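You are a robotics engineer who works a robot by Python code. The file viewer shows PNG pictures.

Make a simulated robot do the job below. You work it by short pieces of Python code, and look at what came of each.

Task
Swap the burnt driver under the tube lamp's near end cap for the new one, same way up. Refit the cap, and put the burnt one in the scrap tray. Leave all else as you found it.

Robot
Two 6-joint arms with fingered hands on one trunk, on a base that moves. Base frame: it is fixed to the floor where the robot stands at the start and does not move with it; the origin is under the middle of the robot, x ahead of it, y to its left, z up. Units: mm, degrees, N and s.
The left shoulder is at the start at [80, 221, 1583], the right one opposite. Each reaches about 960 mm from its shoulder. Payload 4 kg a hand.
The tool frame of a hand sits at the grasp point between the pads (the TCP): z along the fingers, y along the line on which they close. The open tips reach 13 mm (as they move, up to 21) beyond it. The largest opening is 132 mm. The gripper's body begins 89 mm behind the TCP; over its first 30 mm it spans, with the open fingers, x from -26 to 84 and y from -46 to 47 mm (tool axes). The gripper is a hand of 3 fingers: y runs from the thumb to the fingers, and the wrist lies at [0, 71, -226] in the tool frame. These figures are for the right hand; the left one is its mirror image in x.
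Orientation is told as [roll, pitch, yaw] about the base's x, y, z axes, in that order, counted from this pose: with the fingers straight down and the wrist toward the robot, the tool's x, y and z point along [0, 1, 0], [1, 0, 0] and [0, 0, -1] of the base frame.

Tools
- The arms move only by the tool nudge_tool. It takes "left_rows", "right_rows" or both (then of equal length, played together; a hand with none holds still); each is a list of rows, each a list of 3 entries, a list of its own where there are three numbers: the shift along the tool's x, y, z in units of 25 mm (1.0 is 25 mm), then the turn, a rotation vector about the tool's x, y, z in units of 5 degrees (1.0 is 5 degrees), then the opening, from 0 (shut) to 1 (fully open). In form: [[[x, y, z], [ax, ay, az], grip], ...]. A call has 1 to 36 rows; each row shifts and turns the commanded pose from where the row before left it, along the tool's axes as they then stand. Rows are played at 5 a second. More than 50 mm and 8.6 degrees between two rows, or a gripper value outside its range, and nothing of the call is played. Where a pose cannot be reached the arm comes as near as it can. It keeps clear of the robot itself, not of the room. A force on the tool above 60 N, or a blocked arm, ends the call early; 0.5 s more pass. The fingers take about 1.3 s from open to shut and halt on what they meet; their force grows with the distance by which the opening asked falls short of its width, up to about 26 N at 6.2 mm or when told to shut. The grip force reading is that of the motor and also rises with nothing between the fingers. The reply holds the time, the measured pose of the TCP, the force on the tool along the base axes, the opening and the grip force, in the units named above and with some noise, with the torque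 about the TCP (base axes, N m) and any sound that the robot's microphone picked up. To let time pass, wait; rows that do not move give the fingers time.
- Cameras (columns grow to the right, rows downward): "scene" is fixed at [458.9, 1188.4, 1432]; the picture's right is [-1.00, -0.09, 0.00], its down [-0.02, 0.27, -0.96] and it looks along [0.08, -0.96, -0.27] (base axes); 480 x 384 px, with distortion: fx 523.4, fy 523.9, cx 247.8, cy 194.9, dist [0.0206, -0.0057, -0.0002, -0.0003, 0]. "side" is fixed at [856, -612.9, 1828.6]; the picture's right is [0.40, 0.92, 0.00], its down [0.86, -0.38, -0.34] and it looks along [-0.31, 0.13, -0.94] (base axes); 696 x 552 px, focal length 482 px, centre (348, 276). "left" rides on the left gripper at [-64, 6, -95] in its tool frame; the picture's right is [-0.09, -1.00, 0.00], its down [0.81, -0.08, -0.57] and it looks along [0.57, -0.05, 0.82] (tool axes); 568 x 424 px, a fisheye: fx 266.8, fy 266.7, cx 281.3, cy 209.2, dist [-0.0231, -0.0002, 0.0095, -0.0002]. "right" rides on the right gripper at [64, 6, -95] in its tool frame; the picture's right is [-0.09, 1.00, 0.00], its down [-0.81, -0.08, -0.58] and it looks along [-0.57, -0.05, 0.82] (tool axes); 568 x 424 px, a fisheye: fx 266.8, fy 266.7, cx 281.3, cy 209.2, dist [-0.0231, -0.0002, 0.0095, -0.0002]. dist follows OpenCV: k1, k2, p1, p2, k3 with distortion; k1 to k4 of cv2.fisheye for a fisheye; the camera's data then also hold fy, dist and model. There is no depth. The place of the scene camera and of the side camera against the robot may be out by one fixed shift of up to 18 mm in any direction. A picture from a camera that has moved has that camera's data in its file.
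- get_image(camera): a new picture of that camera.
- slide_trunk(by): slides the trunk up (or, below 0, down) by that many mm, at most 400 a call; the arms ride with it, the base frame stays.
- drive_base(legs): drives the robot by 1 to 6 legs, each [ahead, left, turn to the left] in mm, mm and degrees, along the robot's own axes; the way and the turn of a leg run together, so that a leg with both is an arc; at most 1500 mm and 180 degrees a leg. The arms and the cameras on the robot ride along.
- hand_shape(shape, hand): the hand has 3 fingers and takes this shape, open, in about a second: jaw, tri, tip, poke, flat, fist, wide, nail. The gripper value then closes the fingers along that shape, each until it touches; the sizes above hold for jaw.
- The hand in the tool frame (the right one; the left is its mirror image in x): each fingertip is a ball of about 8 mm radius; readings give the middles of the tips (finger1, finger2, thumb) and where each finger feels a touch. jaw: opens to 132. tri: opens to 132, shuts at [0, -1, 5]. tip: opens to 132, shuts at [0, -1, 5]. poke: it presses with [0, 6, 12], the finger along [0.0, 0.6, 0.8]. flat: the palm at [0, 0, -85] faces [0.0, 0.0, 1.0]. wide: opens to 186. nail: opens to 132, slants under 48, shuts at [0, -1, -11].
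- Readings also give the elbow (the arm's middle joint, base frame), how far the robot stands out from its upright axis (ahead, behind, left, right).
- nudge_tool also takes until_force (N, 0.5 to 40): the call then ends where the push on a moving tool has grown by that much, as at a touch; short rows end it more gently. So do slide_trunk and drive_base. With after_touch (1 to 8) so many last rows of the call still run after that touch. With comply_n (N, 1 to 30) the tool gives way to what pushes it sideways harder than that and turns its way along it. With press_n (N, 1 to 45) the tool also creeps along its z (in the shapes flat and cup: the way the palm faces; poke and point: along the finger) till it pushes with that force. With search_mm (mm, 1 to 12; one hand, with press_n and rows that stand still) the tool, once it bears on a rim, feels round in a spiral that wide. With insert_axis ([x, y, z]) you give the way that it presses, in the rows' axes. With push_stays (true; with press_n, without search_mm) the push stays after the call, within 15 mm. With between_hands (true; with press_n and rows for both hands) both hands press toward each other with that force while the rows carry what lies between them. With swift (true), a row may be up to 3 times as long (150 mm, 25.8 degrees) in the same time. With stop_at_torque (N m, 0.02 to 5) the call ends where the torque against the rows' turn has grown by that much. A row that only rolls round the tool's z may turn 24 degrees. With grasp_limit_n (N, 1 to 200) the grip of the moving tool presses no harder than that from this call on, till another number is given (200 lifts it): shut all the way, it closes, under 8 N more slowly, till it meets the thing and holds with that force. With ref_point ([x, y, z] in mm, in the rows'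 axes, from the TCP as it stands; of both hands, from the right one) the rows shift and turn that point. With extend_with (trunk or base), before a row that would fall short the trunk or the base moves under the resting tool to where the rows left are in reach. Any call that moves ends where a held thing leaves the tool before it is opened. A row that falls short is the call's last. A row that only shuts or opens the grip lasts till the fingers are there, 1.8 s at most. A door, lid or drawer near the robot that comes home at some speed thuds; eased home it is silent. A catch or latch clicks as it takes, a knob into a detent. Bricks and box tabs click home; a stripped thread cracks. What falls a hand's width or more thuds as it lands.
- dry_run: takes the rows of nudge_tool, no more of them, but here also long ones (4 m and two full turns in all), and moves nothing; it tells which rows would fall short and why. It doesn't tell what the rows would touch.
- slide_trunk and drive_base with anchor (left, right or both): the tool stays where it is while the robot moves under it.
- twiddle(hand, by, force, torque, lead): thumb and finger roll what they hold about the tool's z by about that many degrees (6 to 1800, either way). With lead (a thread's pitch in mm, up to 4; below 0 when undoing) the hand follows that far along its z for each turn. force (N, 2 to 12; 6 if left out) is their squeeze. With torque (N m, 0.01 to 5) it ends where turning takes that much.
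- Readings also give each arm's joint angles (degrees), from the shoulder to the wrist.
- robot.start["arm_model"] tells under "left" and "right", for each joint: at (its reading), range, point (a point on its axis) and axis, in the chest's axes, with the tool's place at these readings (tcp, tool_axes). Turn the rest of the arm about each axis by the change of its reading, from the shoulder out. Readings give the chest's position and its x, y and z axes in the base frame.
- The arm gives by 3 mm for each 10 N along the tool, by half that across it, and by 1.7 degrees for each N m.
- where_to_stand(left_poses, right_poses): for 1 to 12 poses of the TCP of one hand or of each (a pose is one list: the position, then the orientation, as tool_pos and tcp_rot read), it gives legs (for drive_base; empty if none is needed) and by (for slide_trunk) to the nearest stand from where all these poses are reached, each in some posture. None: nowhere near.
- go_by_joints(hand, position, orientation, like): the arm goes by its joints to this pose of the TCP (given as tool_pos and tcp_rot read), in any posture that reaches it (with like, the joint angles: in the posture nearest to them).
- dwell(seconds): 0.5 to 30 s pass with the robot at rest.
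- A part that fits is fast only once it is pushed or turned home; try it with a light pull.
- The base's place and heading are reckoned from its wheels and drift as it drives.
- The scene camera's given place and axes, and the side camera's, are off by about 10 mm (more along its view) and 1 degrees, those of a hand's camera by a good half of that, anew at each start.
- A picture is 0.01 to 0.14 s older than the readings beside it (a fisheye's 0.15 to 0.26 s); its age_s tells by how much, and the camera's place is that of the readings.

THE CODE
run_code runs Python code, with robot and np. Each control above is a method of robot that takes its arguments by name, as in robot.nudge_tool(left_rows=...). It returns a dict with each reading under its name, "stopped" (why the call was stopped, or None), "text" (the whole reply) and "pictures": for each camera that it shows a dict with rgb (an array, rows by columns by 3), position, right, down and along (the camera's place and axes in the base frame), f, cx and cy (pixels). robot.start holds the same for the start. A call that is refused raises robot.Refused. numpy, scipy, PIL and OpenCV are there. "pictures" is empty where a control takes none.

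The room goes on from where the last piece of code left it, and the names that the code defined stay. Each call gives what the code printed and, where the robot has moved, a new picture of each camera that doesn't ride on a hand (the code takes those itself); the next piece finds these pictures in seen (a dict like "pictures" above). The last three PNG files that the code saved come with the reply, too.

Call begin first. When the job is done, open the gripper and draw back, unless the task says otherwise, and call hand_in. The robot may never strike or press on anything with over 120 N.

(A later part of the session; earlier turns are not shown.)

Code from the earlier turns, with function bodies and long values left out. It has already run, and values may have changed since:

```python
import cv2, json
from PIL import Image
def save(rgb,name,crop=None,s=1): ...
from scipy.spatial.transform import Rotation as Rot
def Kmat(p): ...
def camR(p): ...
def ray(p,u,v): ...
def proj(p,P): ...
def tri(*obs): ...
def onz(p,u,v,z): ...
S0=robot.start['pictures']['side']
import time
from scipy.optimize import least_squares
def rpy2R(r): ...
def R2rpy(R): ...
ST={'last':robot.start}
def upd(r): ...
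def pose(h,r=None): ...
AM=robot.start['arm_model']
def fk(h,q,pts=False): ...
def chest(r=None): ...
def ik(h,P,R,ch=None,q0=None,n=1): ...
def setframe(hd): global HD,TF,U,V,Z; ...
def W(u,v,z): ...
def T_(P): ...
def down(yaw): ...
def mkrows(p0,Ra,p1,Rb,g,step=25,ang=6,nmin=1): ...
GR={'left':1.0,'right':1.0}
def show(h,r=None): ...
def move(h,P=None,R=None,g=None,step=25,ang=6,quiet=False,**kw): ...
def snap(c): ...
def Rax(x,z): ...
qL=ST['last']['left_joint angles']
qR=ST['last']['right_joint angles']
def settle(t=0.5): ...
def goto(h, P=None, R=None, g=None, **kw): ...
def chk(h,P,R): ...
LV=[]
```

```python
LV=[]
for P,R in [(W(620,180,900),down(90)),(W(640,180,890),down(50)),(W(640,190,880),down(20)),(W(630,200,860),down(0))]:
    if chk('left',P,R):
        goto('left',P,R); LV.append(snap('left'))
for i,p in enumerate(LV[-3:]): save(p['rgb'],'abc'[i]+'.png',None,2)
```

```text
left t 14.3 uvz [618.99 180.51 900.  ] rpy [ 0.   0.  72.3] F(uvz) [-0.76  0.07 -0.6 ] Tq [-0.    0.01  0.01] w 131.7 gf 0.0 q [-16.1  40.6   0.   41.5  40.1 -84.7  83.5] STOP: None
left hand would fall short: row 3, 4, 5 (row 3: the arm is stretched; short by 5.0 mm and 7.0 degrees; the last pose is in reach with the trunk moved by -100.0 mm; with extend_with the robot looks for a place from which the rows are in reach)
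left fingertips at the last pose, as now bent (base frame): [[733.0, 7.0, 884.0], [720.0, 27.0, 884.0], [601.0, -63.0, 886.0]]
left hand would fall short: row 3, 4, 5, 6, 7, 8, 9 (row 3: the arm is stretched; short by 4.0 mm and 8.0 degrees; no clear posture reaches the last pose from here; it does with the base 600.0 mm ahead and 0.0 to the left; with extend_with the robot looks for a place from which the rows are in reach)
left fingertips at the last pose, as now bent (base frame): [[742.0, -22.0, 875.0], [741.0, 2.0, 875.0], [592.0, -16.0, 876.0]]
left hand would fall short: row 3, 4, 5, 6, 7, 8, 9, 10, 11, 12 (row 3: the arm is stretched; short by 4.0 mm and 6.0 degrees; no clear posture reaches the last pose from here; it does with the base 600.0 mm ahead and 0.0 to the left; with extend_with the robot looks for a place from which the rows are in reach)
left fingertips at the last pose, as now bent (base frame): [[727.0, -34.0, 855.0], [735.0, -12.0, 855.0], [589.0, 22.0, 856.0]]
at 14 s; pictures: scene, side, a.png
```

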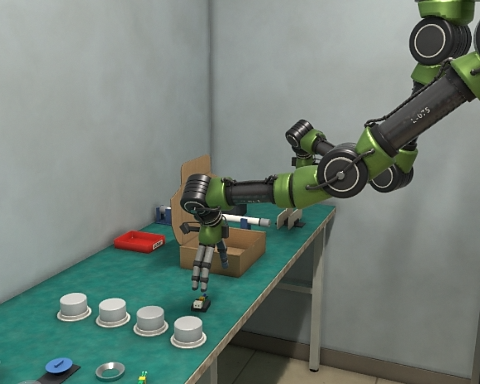

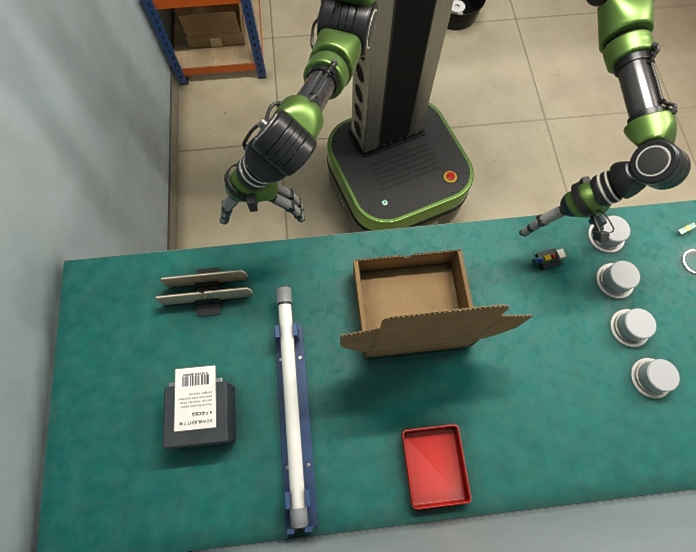

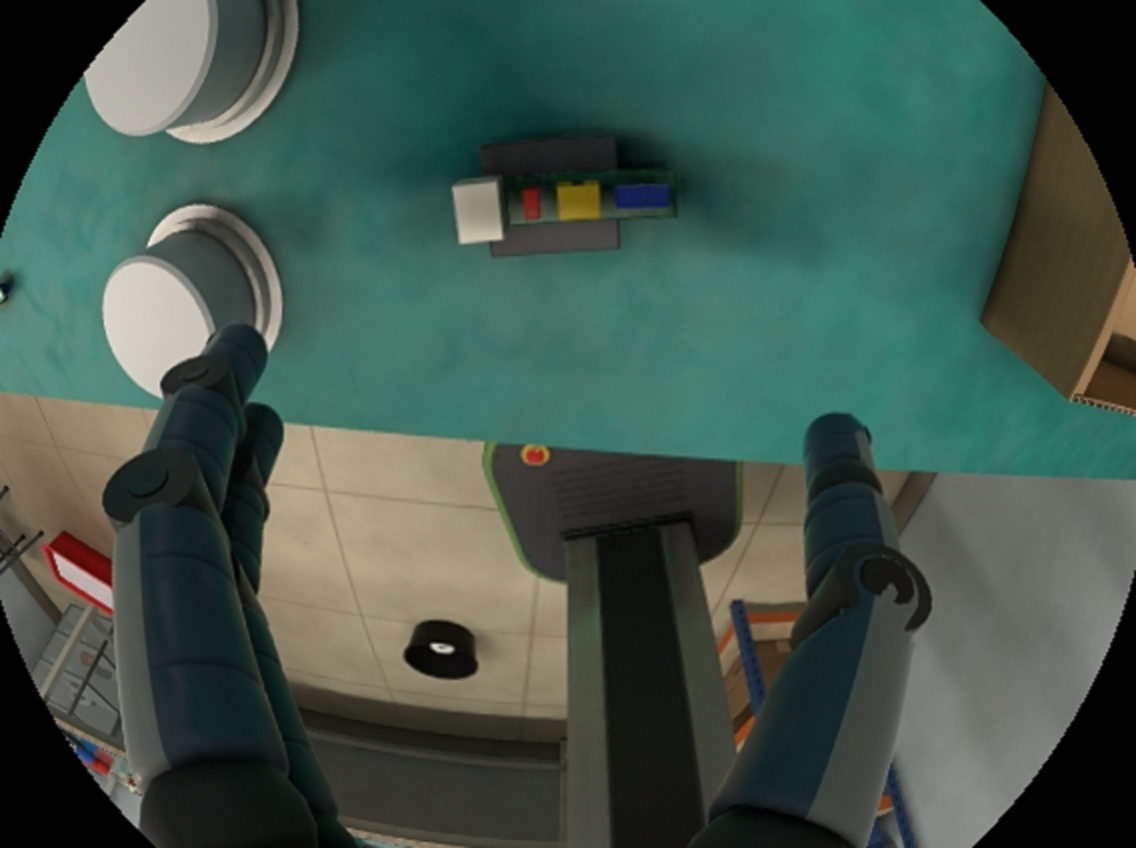

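```python
def tilt(yaw,t):
    # fingers down, then leaned so that they point toward tool -x by t degrees
    return down(yaw)@Rot.from_rotvec([0,-np.radians(t),0]).as_matrix()
print(tilt(90,35)[:,2]@U)
def margin(h,q):
    rg=np.array(AM[h]['range']);m=np.minimum(q-rg[:,0],rg[:,1]-q);m[2]=99;m[3]=min(q[3]-18,rg[3,1]-q[3]);return m.min()
def best(h,P,R,b,seeds):
    ch=(W(*b),TF);o=[]
    for s in seeds:
        q,e=ik(h,P,R,ch,s)
        if e<1:o.append(q)
    return o
t0=time.time()
for t in (0,30,45):
  for b in [(120,-200,1400),(150,-50,1450),(200,0,1500),(150,100,1450),(200,-100,1500)]:
    a=best('left',W(651,205,815),tilt(0,t),b,[[10,30,0,50,-10,-100,-20]])
    a2=best('left',W(651,205,880),tilt(0,t),b,[[10,30,0,50,-10,-100,-20]])
    print(t,b,[x.round(0).tolist() for x in a],[x.round(0).tolist() for x in a2])
for t in (0,30,45):
  for b in [(120,-200,1400),(120,-300,1400),(150,-200,1350)]:
    a=best('left',W(671,-421,835),tilt(90,t),b,[[-39,37,0,48,34,-62,119]])
    a2=best('left',W(581,-421,835),tilt(90,t),b,[[-39,37,0,48,34,-62,119]])
    print(t,b,[x.round(0).tolist() for x in a],[x.round(0).tolist() for x in a2])
print(time.time()-t0)
```

```text
0.573576436351046
0 (120, -200, 1400) [] []
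0 (150, -50, 1450) [] []
0 (200, 0, 1500) [] []
0 (150, 100, 1450) [] []
0 (200, -100, 1500) [] []
30 (120, -200, 1400) [] []
30 (150, -50, 1450) [] []
30 (200, 0, 1500) [] []
30 (150, 100, 1450) [] []
30 (200, -100, 1500) [] []
45 (120, -200, 1400) [] []
45 (150, -50, 1450) [] []
45 (200, 0, 1500) [[18.0, 24.0, 0.0, 38.0, 21.0, -115.0, -36.0]] []
45 (150, 100, 1450) [] []
45 (200, -100, 1500) [] []
0 (120, -200, 1400) [[-38.0, 39.0, 0.0, 44.0, 35.0, -61.0, 117.0]] [[-44.0, 25.0, 0.0, 69.0, 30.0, -67.0, 129.0]]
0 (120, -300, 1400) [[-30.0, 27.0, 0.0, 65.0, 36.0, -73.0, 115.0]] [[-35.0, 14.0, 0.0, 85.0, 33.0, -75.0, 124.0]]
0 (150, -200, 1350) [[-40.0, 33.0, 0.0, 64.0, 31.0, -71.0, 127.0]] [[-47.0, 22.0, 0.0, 82.0, 27.0, -74.0, 136.0]]
30 (120, -200, 1400) [[-46.0, 22.0, 0.0, 68.0, 15.0, -43.0, 119.0]] [[-54.0, 12.0, 0.0, 82.0, 5.0, -46.0, 131.0]]
30 (120, -300, 1400) [[-37.0, 11.0, 0.0, 84.0, 21.0, -51.0, 109.0]] [[-45.0, 0.0, 0.0, 97.0, 14.0, -50.0, 120.0]]
30 (150, -200, 1350) [[-48.0, 19.0, 0.0, 81.0, 10.0, -53.0, 125.0]] [[-57.0, 10.0, 0.0, 93.0, 2.0, -55.0, 136.0]]
45 (120, -200, 1400) [[-50.0, 18.0, 0.0, 69.0, 0.0, -29.0, 123.0]] [[-59.0, 9.0, 0.0, 81.0, -14.0, -33.0, 139.0]]
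45 (120, -300, 1400) [[-41.0, 6.0, 0.0, 85.0, 13.0, -34.0, 107.0]] [[-51.0, -4.0, 0.0, 96.0, -1.0, -34.0, 124.0]]
45 (150, -200, 1350) [[-53.0, 14.0, 0.0, 83.0, -4.0, -39.0, 127.0]] [[-62.0, 6.0, 0.0, 92.0, -16.0, -43.0, 141.0]]
2.22383451461792
at 14 s; pictures: none, as the robot has not moved
```

```python
t0=time.time()
for b in [(130,-300,1400),(130,-400,1400),(180,-350,1400),(180,-400,1450),(130,-350,1330)]:
    print(b)
    for t in (0,-30):
        a=best('left',W(651,205,815),tilt(180,t),b,[[28,15,0,79,21,-59,147]])
        a1=best('left',W(671,-421,835),tilt(270,t),b,[[-30,20,0,70,-30,-100,-85]])
        a2=best('left',W(581,-421,835),tilt(270,t),b,[[-30,20,0,70,-30,-100,-85]])
        print('  L',t,*[[x.round(0).tolist() for x in k] for k in (a,a1,a2)])
    for nm,R,s in [('+90',down(90),[-12,20,0,77,-40,-103,-85]),('+90t30',tilt(90,30),[-12,20,0,77,-40,-103,-85]),('-90',down(-90),[4,18,0,79,40,-98,92]),('ax',Rax(Z,U),[7,-8,0,71,-67,53,145])]:
        a=best('right',W(661,-421,835),R,b,[s]);a2=best('right',W(600,-421,835),R,b,[s])
        print('  R',nm,*[[x.round(0).tolist() for x in k] for k in (a,a2)])
print(time.time()-t0)
print('black thing',T_(onz(S0,462,15,50)),'shelf leg',T_(onz(S0,262,77,0)),T_(onz(S0,183,82,0)),'wall foot',T_(onz(S0,176,200,0)))
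```

```text
(130, -300, 1400)
  L 0 [[37.0, 13.0, 0.0, 82.0, 25.0, -64.0, 138.0]] [[-42.0, 46.0, 0.0, 32.0, -30.0, -105.0, -49.0]] []
  L -30 [[47.0, 28.0, 0.0, 56.0, 49.0, -76.0, 136.0]] [[-50.0, 27.0, 0.0, 60.0, -46.0, -102.0, -33.0]] [[-58.0, 17.0, 0.0, 75.0, -46.0, -112.0, -31.0]]
  R +90 [[-20.0, 16.0, 0.0, 82.0, -39.0, -109.0, -79.0]] [[-23.0, 7.0, 0.0, 94.0, -40.0, -113.0, -79.0]]
  R +90t30 [[-26.0, -0.0, 0.0, 97.0, -48.0, -91.0, -56.0]] [[-31.0, -8.0, 0.0, 106.0, -49.0, -95.0, -53.0]]
  R -90 [[-3.0, 11.0, 0.0, 88.0, 40.0, -95.0, 99.0]] [[-4.0, 2.0, 0.0, 100.0, 40.0, -97.0, 101.0]]
  R ax [[-7.0, -14.0, 0.0, 76.0, -54.0, 42.0, 136.0]] [[-9.0, -22.0, 0.0, 82.0, -50.0, 42.0, 131.0]]
(130, -400, 1400)
  L 0 [[46.0, 25.0, 0.0, 66.0, 31.0, -64.0, 127.0]] [[-34.0, 30.0, 0.0, 61.0, -35.0, -112.0, -63.0]] []
  L -30 [] [[-42.0, 14.0, 0.0, 80.0, -48.0, -101.0, -44.0]] [[-50.0, 4.0, 0.0, 92.0, -48.0, -109.0, -40.0]]
  R +90 [[-31.0, 23.0, 0.0, 71.0, -37.0, -113.0, -68.0]] []
  R +90t30 [[-38.0, 8.0, 0.0, 87.0, -49.0, -99.0, -47.0]] [[-44.0, 1.0, 0.0, 96.0, -49.0, -104.0, -45.0]]
  R -90 [[-16.0, 14.0, 0.0, 85.0, 38.0, -87.0, 108.0]] [[-18.0, 5.0, 0.0, 96.0, 38.0, -88.0, 111.0]]
  R ax [[-29.0, -10.0, 0.0, 72.0, -23.0, 29.0, 110.0]] [[-37.0, -17.0, 0.0, 78.0, -6.0, 28.0, 95.0]]
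(180, -350, 1400)
  L 0 [[46.0, 13.0, 0.0, 83.0, 29.0, -69.0, 130.0]] [] []
  L -30 [[54.0, 29.0, 0.0, 54.0, 49.0, -81.0, 130.0]] [[-50.0, 14.0, 0.0, 79.0, -47.0, -107.0, -38.0]] []
  R +90 [] []
  R +90t30 [[-37.0, -3.0, 0.0, 100.0, -49.0, -99.0, -50.0]] [[-44.0, -10.0, 0.0, 107.0, -49.0, -104.0, -45.0]]
  R -90 [[-11.0, 5.0, 0.0, 97.0, 39.0, -92.0, 106.0]] [[-13.0, -4.0, 0.0, 107.0, 39.0, -92.0, 108.0]]
  R ax [[-24.0, -19.0, 0.0, 80.0, -31.0, 33.0, 117.0]] [[-34.0, -26.0, 0.0, 84.0, -12.0, 32.0, 101.0]]
(180, -400, 1450)
  L 0 [[50.0, 20.0, 0.0, 65.0, 34.0, -61.0, 120.0]] [[-37.0, 23.0, 0.0, 63.0, -33.0, -110.0, -58.0]] []
  L -30 [] [[-46.0, 9.0, 0.0, 78.0, -47.0, -100.0, -35.0]] [[-56.0, -0.0, 0.0, 89.0, -45.0, -108.0, -30.0]]
  R +90 [[-34.0, 17.0, 0.0, 73.0, -35.0, -110.0, -63.0]] [[-38.0, 8.0, 0.0, 84.0, -34.0, -115.0, -60.0]]
  R +90t30 [[-43.0, 3.0, 0.0, 86.0, -47.0, -98.0, -39.0]] [[-49.0, -4.0, 0.0, 93.0, -47.0, -103.0, -35.0]]
  R -90 [[-17.0, 6.0, 0.0, 86.0, 39.0, -81.0, 105.0]] [[-20.0, -2.0, 0.0, 96.0, 38.0, -80.0, 108.0]]
  R ax [[-36.0, -10.0, 0.0, 62.0, -7.0, 38.0, 96.0]] [[-48.0, -16.0, 0.0, 67.0, 12.0, 40.0, 81.0]]
(130, -350, 1330)
  L 0 [[42.0, 19.0, 0.0, 86.0, 26.0, -75.0, 138.0]] [] []
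  L -30 [[50.0, 33.0, 0.0, 58.0, 48.0, -84.0, 139.0]] [[-46.0, 20.0, 0.0, 83.0, -50.0, -110.0, -48.0]] []
  R +90 [] []
  R +90t30 [[-33.0, 5.0, 0.0, 103.0, -50.0, -103.0, -61.0]] [[-38.0, -3.0, 0.0, 112.0, -51.0, -108.0, -58.0]]
  R -90 [[-10.0, 14.0, 0.0, 97.0, 40.0, -100.0, 111.0]] [[-11.0, 5.0, 0.0, 108.0, 40.0, -101.0, 113.0]]
  R ax [[-19.0, -18.0, 0.0, 92.0, -56.0, 26.0, 143.0]] [[-25.0, -26.0, 0.0, 98.0, -41.0, 23.0, 129.0]]
2.1629343032836914
black thing [-909.59  433.42   50.  ] shelf leg [-682.42 -556.14    0.  ] [-692.15 -927.13    0.  ] wall foot [ -66.65 -951.07    0.  ]
at 14 s; pictures: none, as the robot has not moved
```

```python
for P,R in [(W(640,185,885),down(130)),(W(650,200,885),down(180)),(W(650,215,905),tilt(180,-20)),(W(640,170,905),tilt(180,15))]:
    if chk('left',P,R):
        goto('left',P,R); LV.append(snap('left'))
for i,p in enumerate(LV[-3:]): save(p['rgb'],'abc'[i]+'.png',None,2)
```

```text
left t 16.9 uvz [639.19 183.98 884.7 ] rpy [  0.2  -0.3 112.4] F(uvz) [ 0.09 -0.6   0.3 ] Tq [ 0.   -0.01 -0.01] w 131.7 gf 0.1 q [-17.2  35.1   0.   48.8  34.5 -60.8 118.7] STOP: None
left hand would fall short: row 7 (row 7: joint 6 at its end (1 is at the shoulder); short by 1.0 mm and 8.0 degrees; no clear posture reaches the last pose from here; it does with the base 100.0 mm ahead and 0.0 to the left; it does with the tool turned by [-5.0, -14.0, 0.0] degrees about the base axes; with extend_with the robot looks for a place from which the rows are in reach)
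left fingertips at the last pose, as now bent (base frame): [[614.0, 28.0, 879.0], [606.0, 5.0, 879.0], [752.0, -29.0, 881.0]]
left t 19.8 uvz [649.29 215.3  905.5 ] rpy [ 20.1   0.1 162.5] F(uvz) [ 0.12 -0.38  0.2 ] Tq [-0.04  0.01 -0.03] w 131.7 gf 0.0 q [-11.8  31.7   0.   55.5  25.5 -49.4 171.6] STOP: None
left hand would fall short: row 1, 2, 3, 4, 5 (row 1: joint 6 at its end (1 is at the shoulder); short by 7.0 mm and 4.0 degrees; another posture of the arm reaches the last pose; with extend_with the robot looks for a place from which the rows are in reach)
left fingertips at the last pose, as now bent (base frame): [[595.0, 2.0, 902.0], [588.0, -20.0, 896.0], [734.0, -54.0, 901.0]]
at 20 s; pictures: scene, side, a.png, b.png, c.png
```

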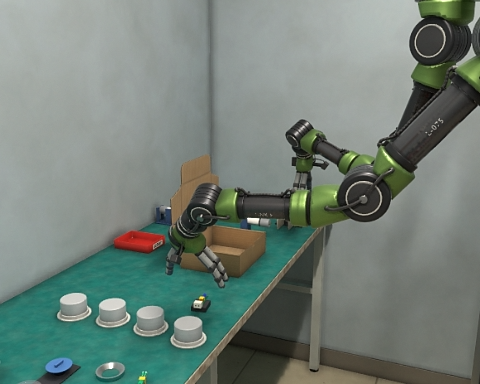

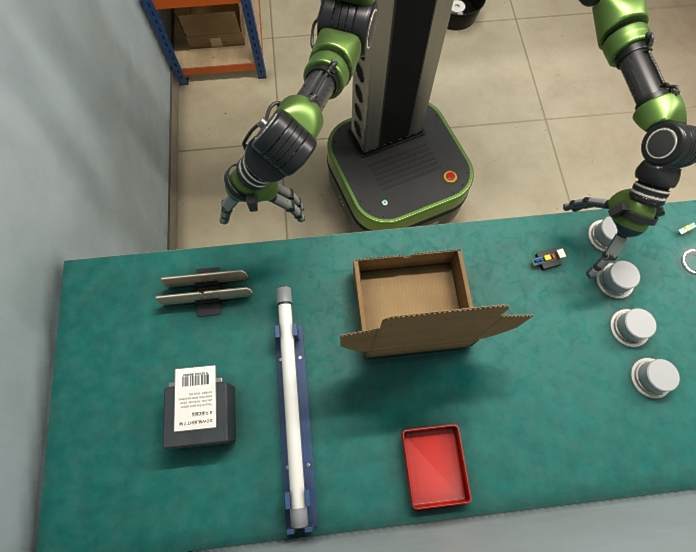

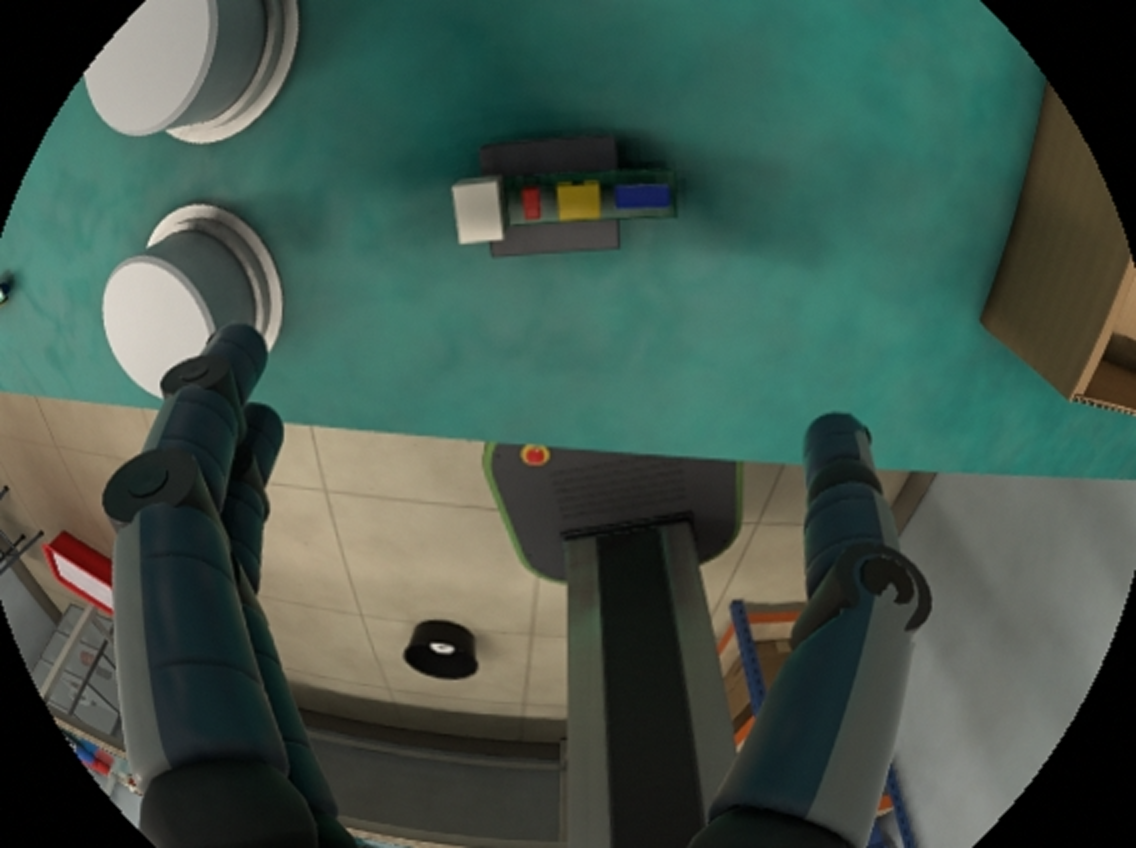

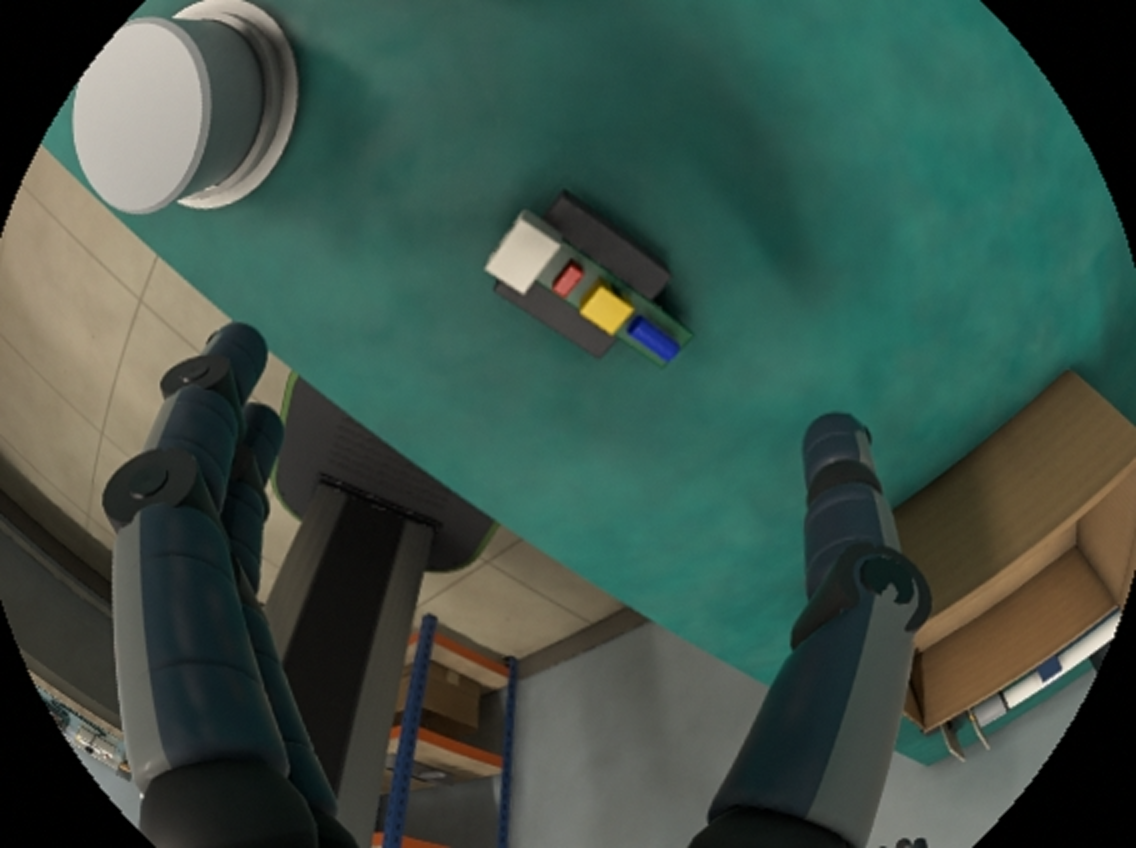

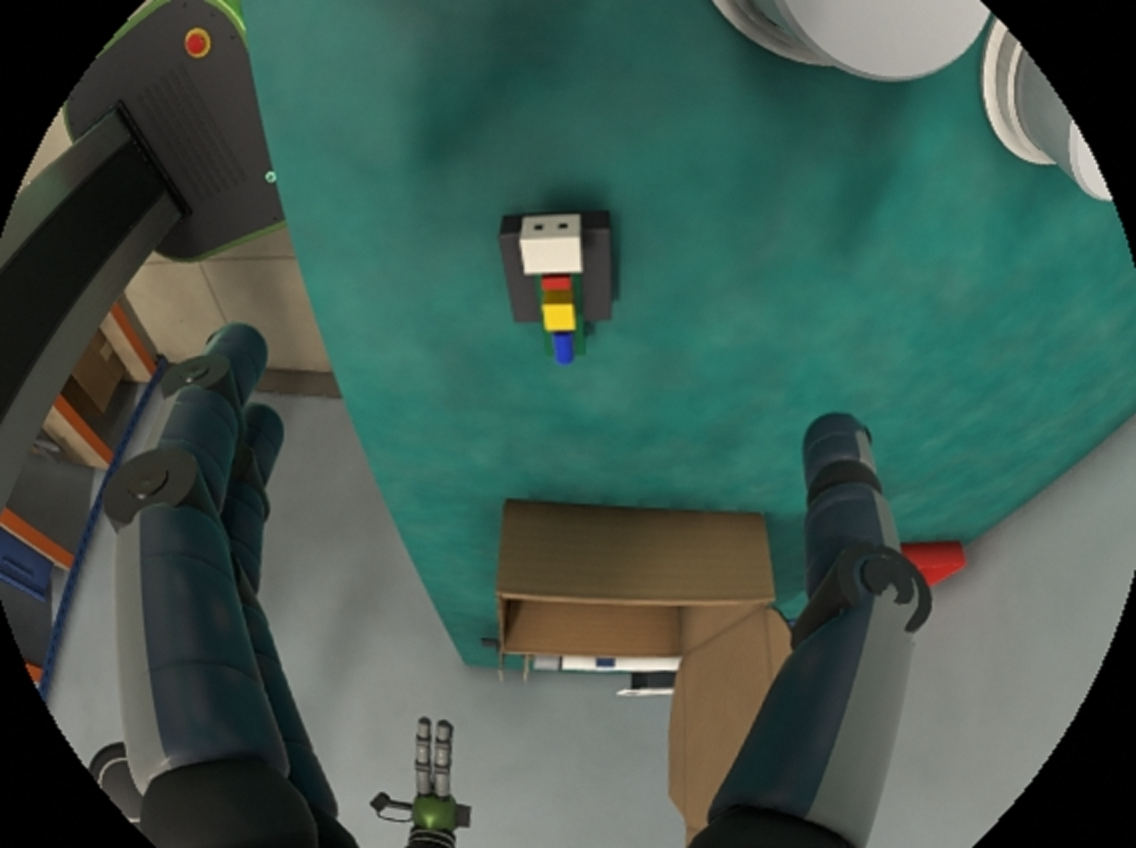

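```python
def rotx(a): return Rot.from_rotvec([np.radians(a),0,0]).as_matrix()
for P,R in [(W(650,195,860),tilt(165,-20)),(W(625,185,875),tilt(100,20)),(W(625,170,880),down(100)@rotx(20))]:
    if chk('left',P,R):
        goto('left',P,R); LV.append(snap('left'))
def zoom(p,c,half=50,s=8,pts=None,step=10,gamma=1.0):
    rgb=p['rgb'] if isinstance(p,dict) else p
    hx,hy=(half,half) if np.isscalar(half) else half
    x0=int(round(c[0]))-hx;y0=int(round(c[1]))-hy
    M=np.array([[s,0,-(x0-.5)*s-.5],[0,s,-(y0-.5)*s-.5]],float)
    im=cv2.warpAffine(rgb,M,(2*hx*s,2*hy*s),flags=cv2.INTER_CUBIC)
    if gamma!=1: im=(255*(im/255.)**gamma).astype(np.uint8)
    im=np.ascontiguousarray(im)
    for x in range((x0//step+1)*step,x0+2*hx,step):
        X=int((x-x0+.5)*s);cv2.line(im,(X,0),(X,8),(255,255,0),1);cv2.putText(im,str(x),(X-12,20),0,.38,(255,255,0),1)
        for y in range((y0//step+1)*step,y0+2*hy,step):
            cv2.circle(im,(X,int((y-y0+.5)*s)),1,(255,0,255),-1)
    for y in range((y0//step+1)*step,y0+2*hy,step):
        Y=int((y-y0+.5)*s);cv2.line(im,(0,Y),(8,Y),(255,255,0),1);cv2.putText(im,str(y),(10,Y+4),0,.38,(255,255,0),1)
    if pts is not None:
        for q in np.atleast_2d(pts):
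            cv2.circle(im,(int((q[0]-x0+.5)*s),int((q[1]-y0+.5)*s)),1 if len(np.atleast_2d(pts))>30 else 3,(255,0,0),-1 if len(np.atleast_2d(pts))>30 else 1)
    return im
def out(name,*ims):
    H=max(i.shape[0] for i in ims)
    Image.fromarray(np.hstack([np.pad(i,((0,H-i.shape[0]),(0,0),(0,0))) for i in ims])).save(name)
Pd=tri((LV[0],289,100),(LV[1],303,154),(LV[2],279.5,158))[0];print(T_(Pd),len(LV))
zs=[zoom(p,proj(p,Pd+V*5-Z*5),70,5,gamma=.75) for p in LV]
out('a.png',*zs[0:2]);out('b.png',*zs[2:4]);out('c.png',*zs[4:6])
```

```text
left t 21.6 uvz [651.52 194.71 859.3 ] rpy [ 20.    0.  147.4] F(uvz) [ 0.34 -0.73  0.3 ] Tq [ 0.02 -0.02 -0.02] w 131.7 gf 0.0 q [-12.5  43.5   0.   26.4  43.2 -43.  141.9] STOP: None
left t 25.2 uvz [624.87 184.79 875.6 ] rpy [-20.4   0.1  82.4] F(uvz) [-0.   -0.32 -0.1 ] Tq [-0.   -0.02  0.  ] w 131.7 gf 0.1 q [-16.9  23.2   0.   64.   40.4 -66.2  81.9] STOP: None
left t 27.5 uvz [625.06 169.64 878.6 ] rpy [ 0.3 20.  82.6] F(uvz) [-0.22  0.35  0.1 ] Tq [ 0.03 -0.    0.03] w 131.7 gf 0.1 q [-10.1  44.2   0.   24.6  62.4 -77.5  72.6] STOP: None
[650.45 178.21 839.17] 6
at 28 s; pictures: scene, side, a.png, b.png, c.png
```

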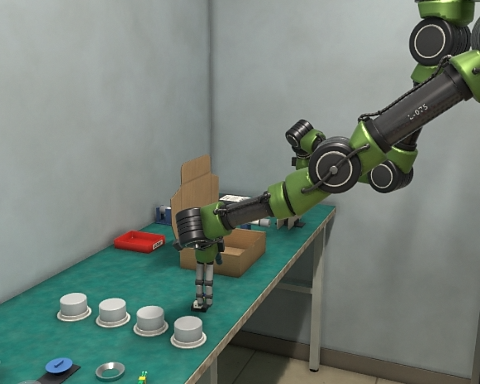

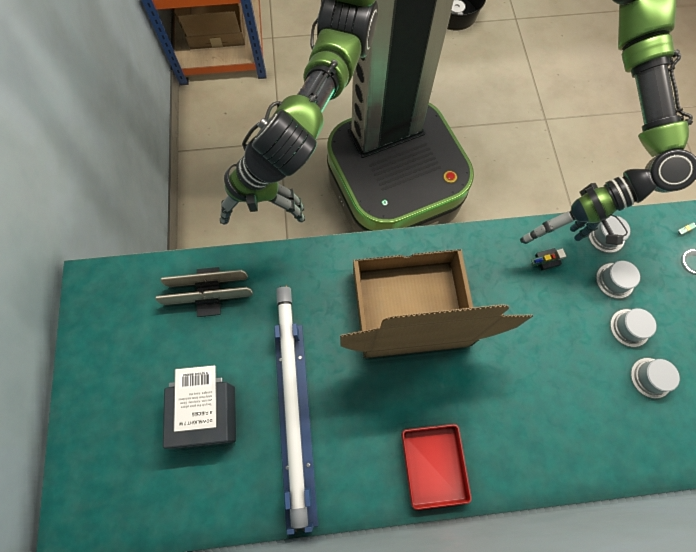

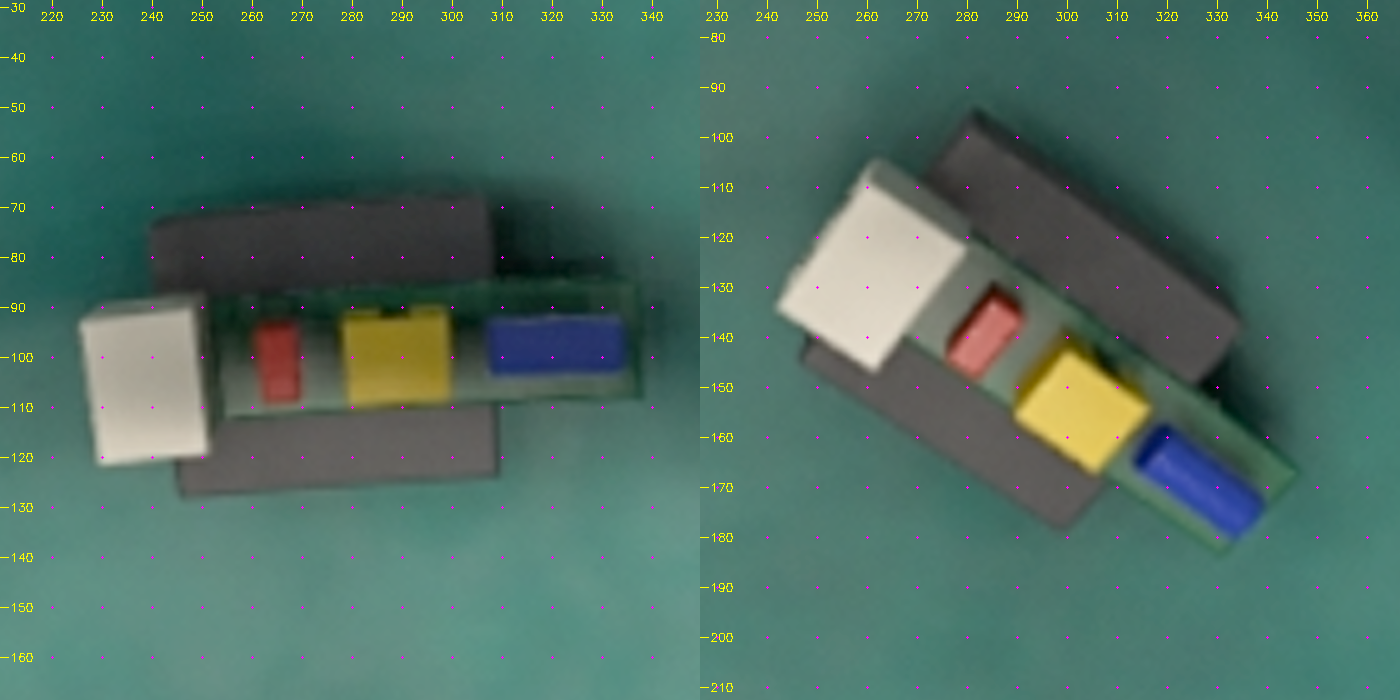

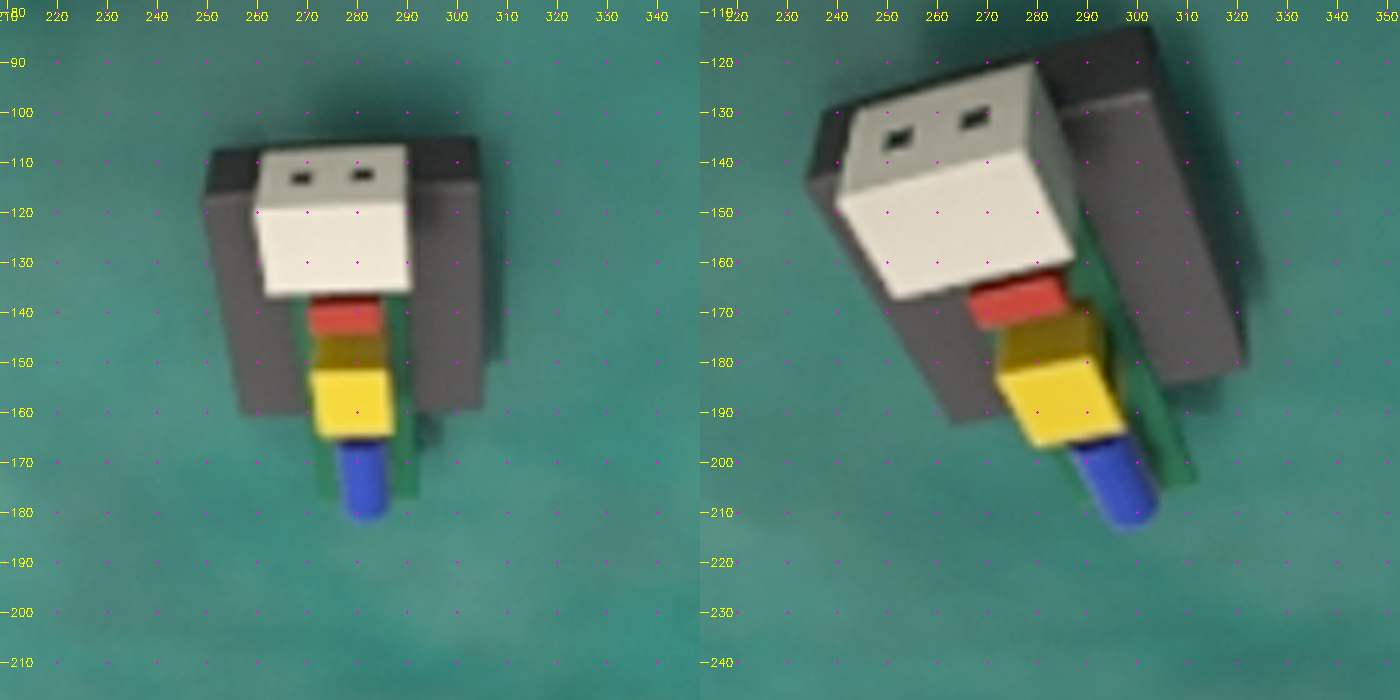

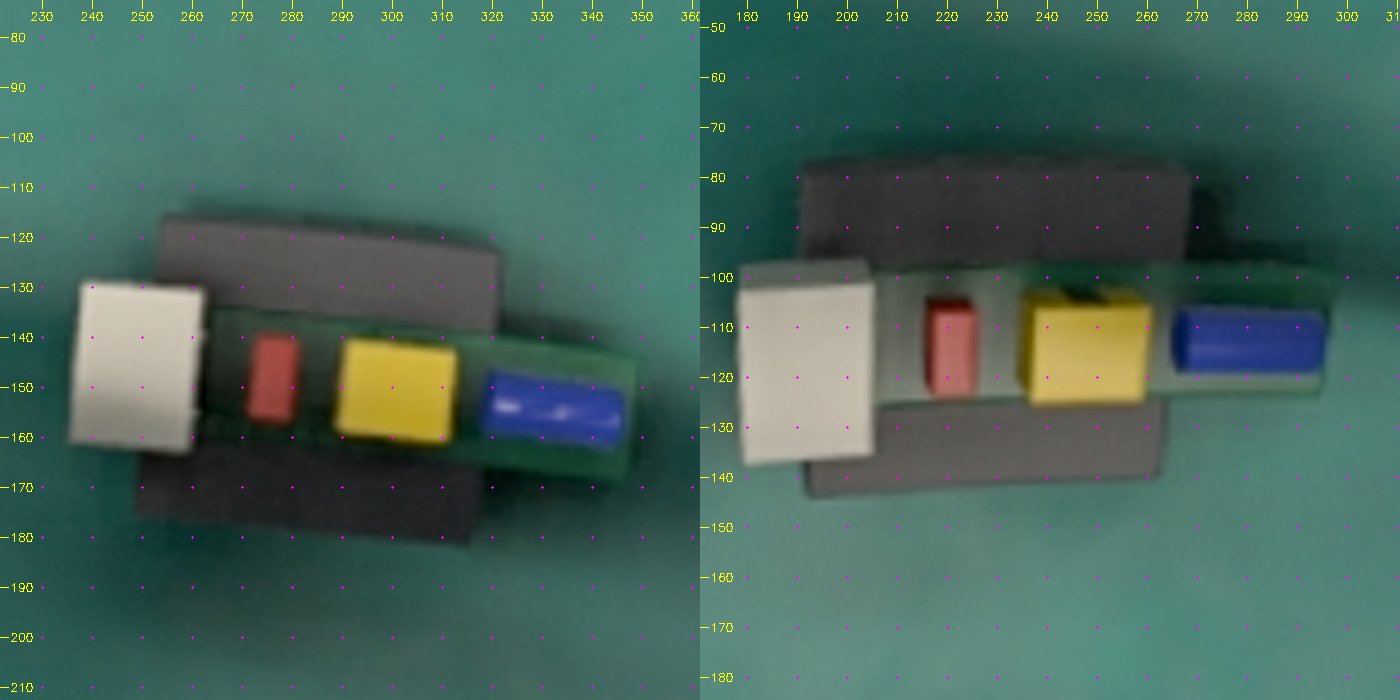

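```python
obsL=[dict(A=(225.6,93),B=(229.4,121.4),C=(248.2,90.6),D=(251.2,119.2),E=(278.3,91.5),F=(278.8,109.4),G=(299.2,90.5),H=(299.6,108.8),I=(239.6,73),J=(245.4,127.8),K=(307.4,68),L=(309.4,123.8),M=(336.5,84.8),N=(338,108)),
dict(A=(261,109.2),B=(242,134.2),C=(279.8,121.8),D=(261.6,146.6),E=(300.2,142.4),F=(289.6,154.8),G=(316.6,154.2),H=(306.2,167.2),I=(281.6,96.2),J=(246.6,144.6),K=(334.6,137.6),L=(299.2,178.8),M=(346.6,166.6),N=(331.8,183.2),Ab=(261.8,104)),
dict(A=(289.8,117.8),B=(259.6,119.2),C=(290.8,135.8),D=(261.8,136.8),E=(286.2,151.4),F=(270.8,152),G=(287.2,164.4),H=(272.4,164.8),I=(304.4,113.8),J=(249.4,117.2),K=(305.4,159.4),L=(256.6,160.8),M=(292.4,176.8),N=(272.6,177.2),Ab=(289.8,106.6),Bb=(261.2,108),Ib=(304.2,104.8),Jb=(251,107.4)),
dict(A=(277.6,137.4),B=(240,147.4),C=(287.4,159.4),D=(251.4,167.2),E=(290.6,179),F=(272,182.4),G=(297.8,193.8),H=(279.6,197),I=(302.4,126),J=(233.6,144.2),K=(322.2,180.8),L=(263,192.6),M=(312.2,204),Ab=(279.2,120),Bb=(244,129.6),Ib=(302,112.4),Jb=(237.2,129.6)),
dict(A=(237.8,128.8),B=(235.4,161.2),C=(262.4,130.4),D=(260,163.2),E=(290.6,140.4),F=(288.6,158.8),G=(313,142.4),H=(311.6,161),I=(254,115.6),J=(248.4,175.4),K=(322.2,122.6),L=(316.2,182),M=(349,144),N=(346.6,168.6)),
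dict(A=(178.2,102.6),B=(179.4,137.4),C=(205.4,101.2),D=(205.4,135.6),E=(237.6,106.2),F=(236.6,125.6),G=(260.8,105.8),H=(259.4,125),I=(191.2,78.6),J=(192.2,144.2),K=(268.6,79),L=(262.6,139.8),M=(297.6,99),N=(294.6,123.8))]
obsL[0].update(cb=(491,160.5),ct=(535.5,199.5),es=(267.7,227.5)); obsL[1].update(cb=(445,255) ); obsL[1].pop('cb'); obsL[1].update(cb2=(535.5,185.5)); obsL[2].update(cb=(252.5,249.3),ct=(249,297.5),cb2=(382.5,256.5),es=(98.5,21))
def adj(p,x,d=np.zeros(6)):
    # x: mount correction (shift in camera axes, rotvec deg in camera axes); d: pose noise
    q=dict(p);Rc=camR(p).T;u_,_,vt=np.linalg.svd(Rc);Rc=u_@vt
    q['position']=np.array(p['position'])+Rc@x[:3]+d[:3]
    Rn=Rot.from_rotvec(np.radians(d[3:])).as_matrix()@Rc@Rot.from_rotvec(np.radians(x[3:6])).as_matrix()
    q['right'],q['down'],q['along']=Rn.T
    return q
def BA(views,obs,x0=None,sp=.3,sr=.08,spx=.4,extra=None):
    names=[n for n in sorted(set(k for o in obs for k in o)) if sum(n in o for o in obs)>1]
    P0=np.array([tri(*[(v,*o[n]) for v,o in zip(views,obs) if n in o])[0] for n in names]);nv=len(views)
    def res(z):
        x=z[:6];D=z[6:6+6*nv].reshape(-1,6);P=z[6+6*nv:].reshape(-1,3);r=[x[:3]/4,x[3:]/.6,(D[:,:3]/sp).ravel(),(D[:,3:]/sr).ravel()]
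        for v,o,d in zip(views,obs,D):
            ii=[i for i,n in enumerate(names) if n in o]
            r.append(((np.atleast_2d(proj(adj(v,x,d),P[ii]))-np.array([o[names[i]] for i in ii]))/spx).ravel())
        if extra: r.append(extra(x))
        return np.concatenate(r)
    s=least_squares(res,np.r_[np.zeros(6+6*nv),P0.ravel()],loss='soft_l1')
    cov=np.linalg.inv(s.jac.T@s.jac)
    print('mount',s.x[:6],'sd',np.sqrt(np.diag(cov))[:6],'rms px',np.sqrt(np.mean(s.fun[6+6*nv:]**2))*spx);print(s.x[6:6+6*nv].reshape(-1,6))
    return s.x[:6],dict(zip(names,s.x[6+6*nv:].reshape(-1,3)))
XL,PL=BA(LV,obsL)
for n,P in PL.items(): print(n,T_(P))
def tipcirc(p,h,tips,r=8):
    P,R=p['tcp'];o=[]
    for t in tips:
        c=P+R@np.array(t);d=c-p['position'];L=np.linalg.norm(d);d/=L;a=np.cross(d,[0,0,1.]);a/=np.linalg.norm(a);b=np.cross(d,a)
        for th in np.arange(0,6.28,.15): o.append(c-d*r*r/L+r*np.sqrt(1-r*r/L/L)*(a*np.cos(th)+b*np.sin(th)))
    return proj(p,np.array(o))
p=adj(LV[0],XL);tp=tipcirc(p,'left',ST['last']['left_fingertips'])
out('a.png',zoom(p,(125,195),45,7,tp,gamma=.6),zoom(p,(418,225),45,7,tp,gamma=.6))
```

```text
mount [ 3.06 -3.95  0.05  0.51  0.29 -0.56] sd [1.05 0.97 1.74 0.19 0.36 0.4 ] rms px 0.32359886700050455
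[[-0.12 -0.35 -0.21 -0.05  0.01  0.02]
 [ 1.12 -0.2   0.17 -0.06 -0.05  0.04]
 [-0.37 -0.02  0.1  -0.03  0.05 -0.08]
 [ 0.06 -0.   -0.15  0.04 -0.02  0.01]
 [ 0.25  0.24 -0.13  0.04 -0.04 -0.02]
 [-0.26  0.34  0.24  0.03  0.05 -0.  ]]
A [656.63 213.28 830.  ]
Ab [656.62 213.31 816.44]
B [638.11 210.06 829.98]
Bb [637.93 209.53 815.54]
C [659.01 199.69 830.62]
D [640.38 196.31 830.12]
E [658.02 181.87 827.06]
F [647.37 180.14 826.99]
G [660.39 169.24 827.32]
H [649.44 167.22 827.19]
I [667.61 207.88 815.24]
Ib [667.48 208.16 803.82]
J [629.97 201.31 816.13]
Jb [629.69 200.87 802.54]
K [674.93 165.04 815.27]
L [636.89 158.47 815.34]
M [667.15 144.69 817.01]
N [651.1  140.99 815.8 ]
cb [633.87 -29.56 800.55]
cb2 [832.96 -36.56 796.37]
ct [634.98 -21.53 874.14]
es [110.24 171.72 268.13]
at 28 s; pictures: a.png
```

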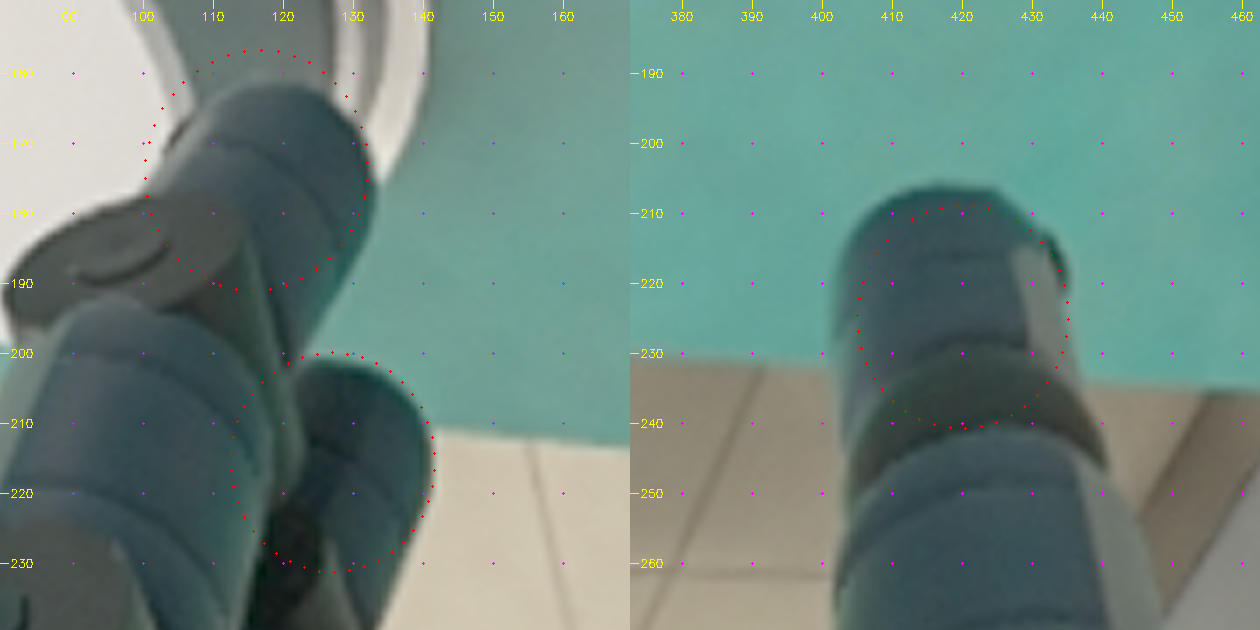

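```python
goto('left',W(600,170,950),down(107.6))
P=np.array([380,220,950.]);R=rpy2R([0,0,90])
if chk('left',P,R): goto('left',P,R)
P=np.array([380,-300,960.]);R=rpy2R([0,0,90])
if chk('right',P,R): goto('right',P,R)
print(ST['last']['stands out'],ST['last']['robot x, y, heading'])
```

```text
left t 29.5 uvz [599.48 171.6  951.5 ] rpy [ 0.   0.  89.9] F(uvz) [-0.81  0.58 -0.3 ] Tq [-0.    0.04  0.  ] w 131.7 gf 0.1 q [-17.2  30.2   0.   68.2  38.1 -85.7 108.4] STOP: None
left t 33.4 uvz [295.21 324.14 949.9 ] rpy [-0.1  0.1 89.9] F(uvz) [ 0.81 -0.58  0.4 ] Tq [-0.03 -0.01 -0.01] w 131.7 gf 0.0 q [  13.4  -10.1    0.   120.1   43.2 -113.7   93.1] STOP: None
right t 37.2 uvz [ 451.84 -171.61  958.4 ] rpy [ 0.2  0.5 90. ] F(uvz) [ 0.19 -0.26  0.4 ] Tq [0.02 0.03 0.  ] w 131.6 gf 0.0 q [   1.4  -11.     0.   122.4  -42.3 -105.2 -105.4] STOP: None
[468.0, 290.0, 350.0, 387.0] [-0.2, -0.2, 0.2]
at 37 s; pictures: scene, side
```

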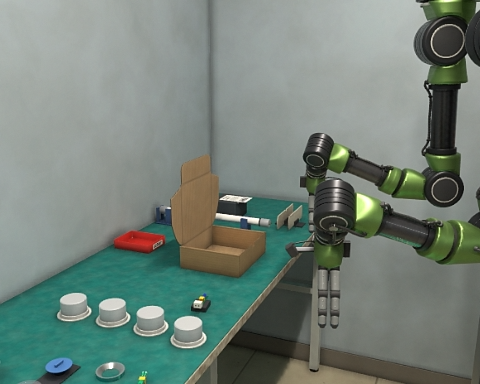

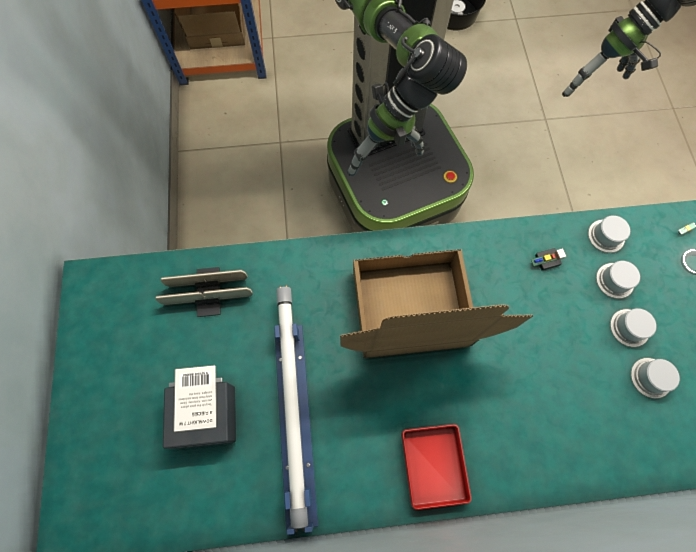

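```python
r=upd(robot.drive_base(legs=[[0,0,-17.8],[100,-350,0]])); print(r['stopped'],r['robot x, y, heading'],T_(r['chest position']))
settle();show('left');show('right')
P,R=W(600,-425,950),tilt(90,10)
if chk('right',P,R): goto('right',P,R)
RV=[snap('right')]; save(RV[0]['rgb'],'a.png',None,2)
```

```text
None [-11.6, -362.3, -18.0] [ 102.77 -354.41 1470.  ]
left t 40.9 uvz [ 481.05 -131.08  949.1 ] rpy [ 0.   0.1 72. ] F(uvz) [ 0.31 -0.64  0.3 ] Tq [ 0.03 -0.    0.01] w 131.7 gf 0.1 q [  13.3  -10.     0.   119.9   43.1 -113.6   93.1] STOP: None
right t 40.9 uvz [ 476.54 -653.29  958.5 ] rpy [ 0.2  0.5 72.2] F(uvz) [ 0.35  0.22 -0.9 ] Tq [ 0.03 -0.01  0.01] w 131.6 gf 0.0 q [   1.4  -10.9    0.   122.2  -42.3 -105.1 -105.4] STOP: None
right t 44.2 uvz [ 599.87 -423.96  950.4 ] rpy [-9.8  0.  72.2] F(uvz) [-0.39 -0.75  0.6 ] Tq [ 0.05  0.01 -0.01] w 131.6 gf 0.1 q [ -30.     9.8    0.    97.7  -43.5 -115.1  -73. ] STOP: None
at 44 s; pictures: scene, side, a.png
```

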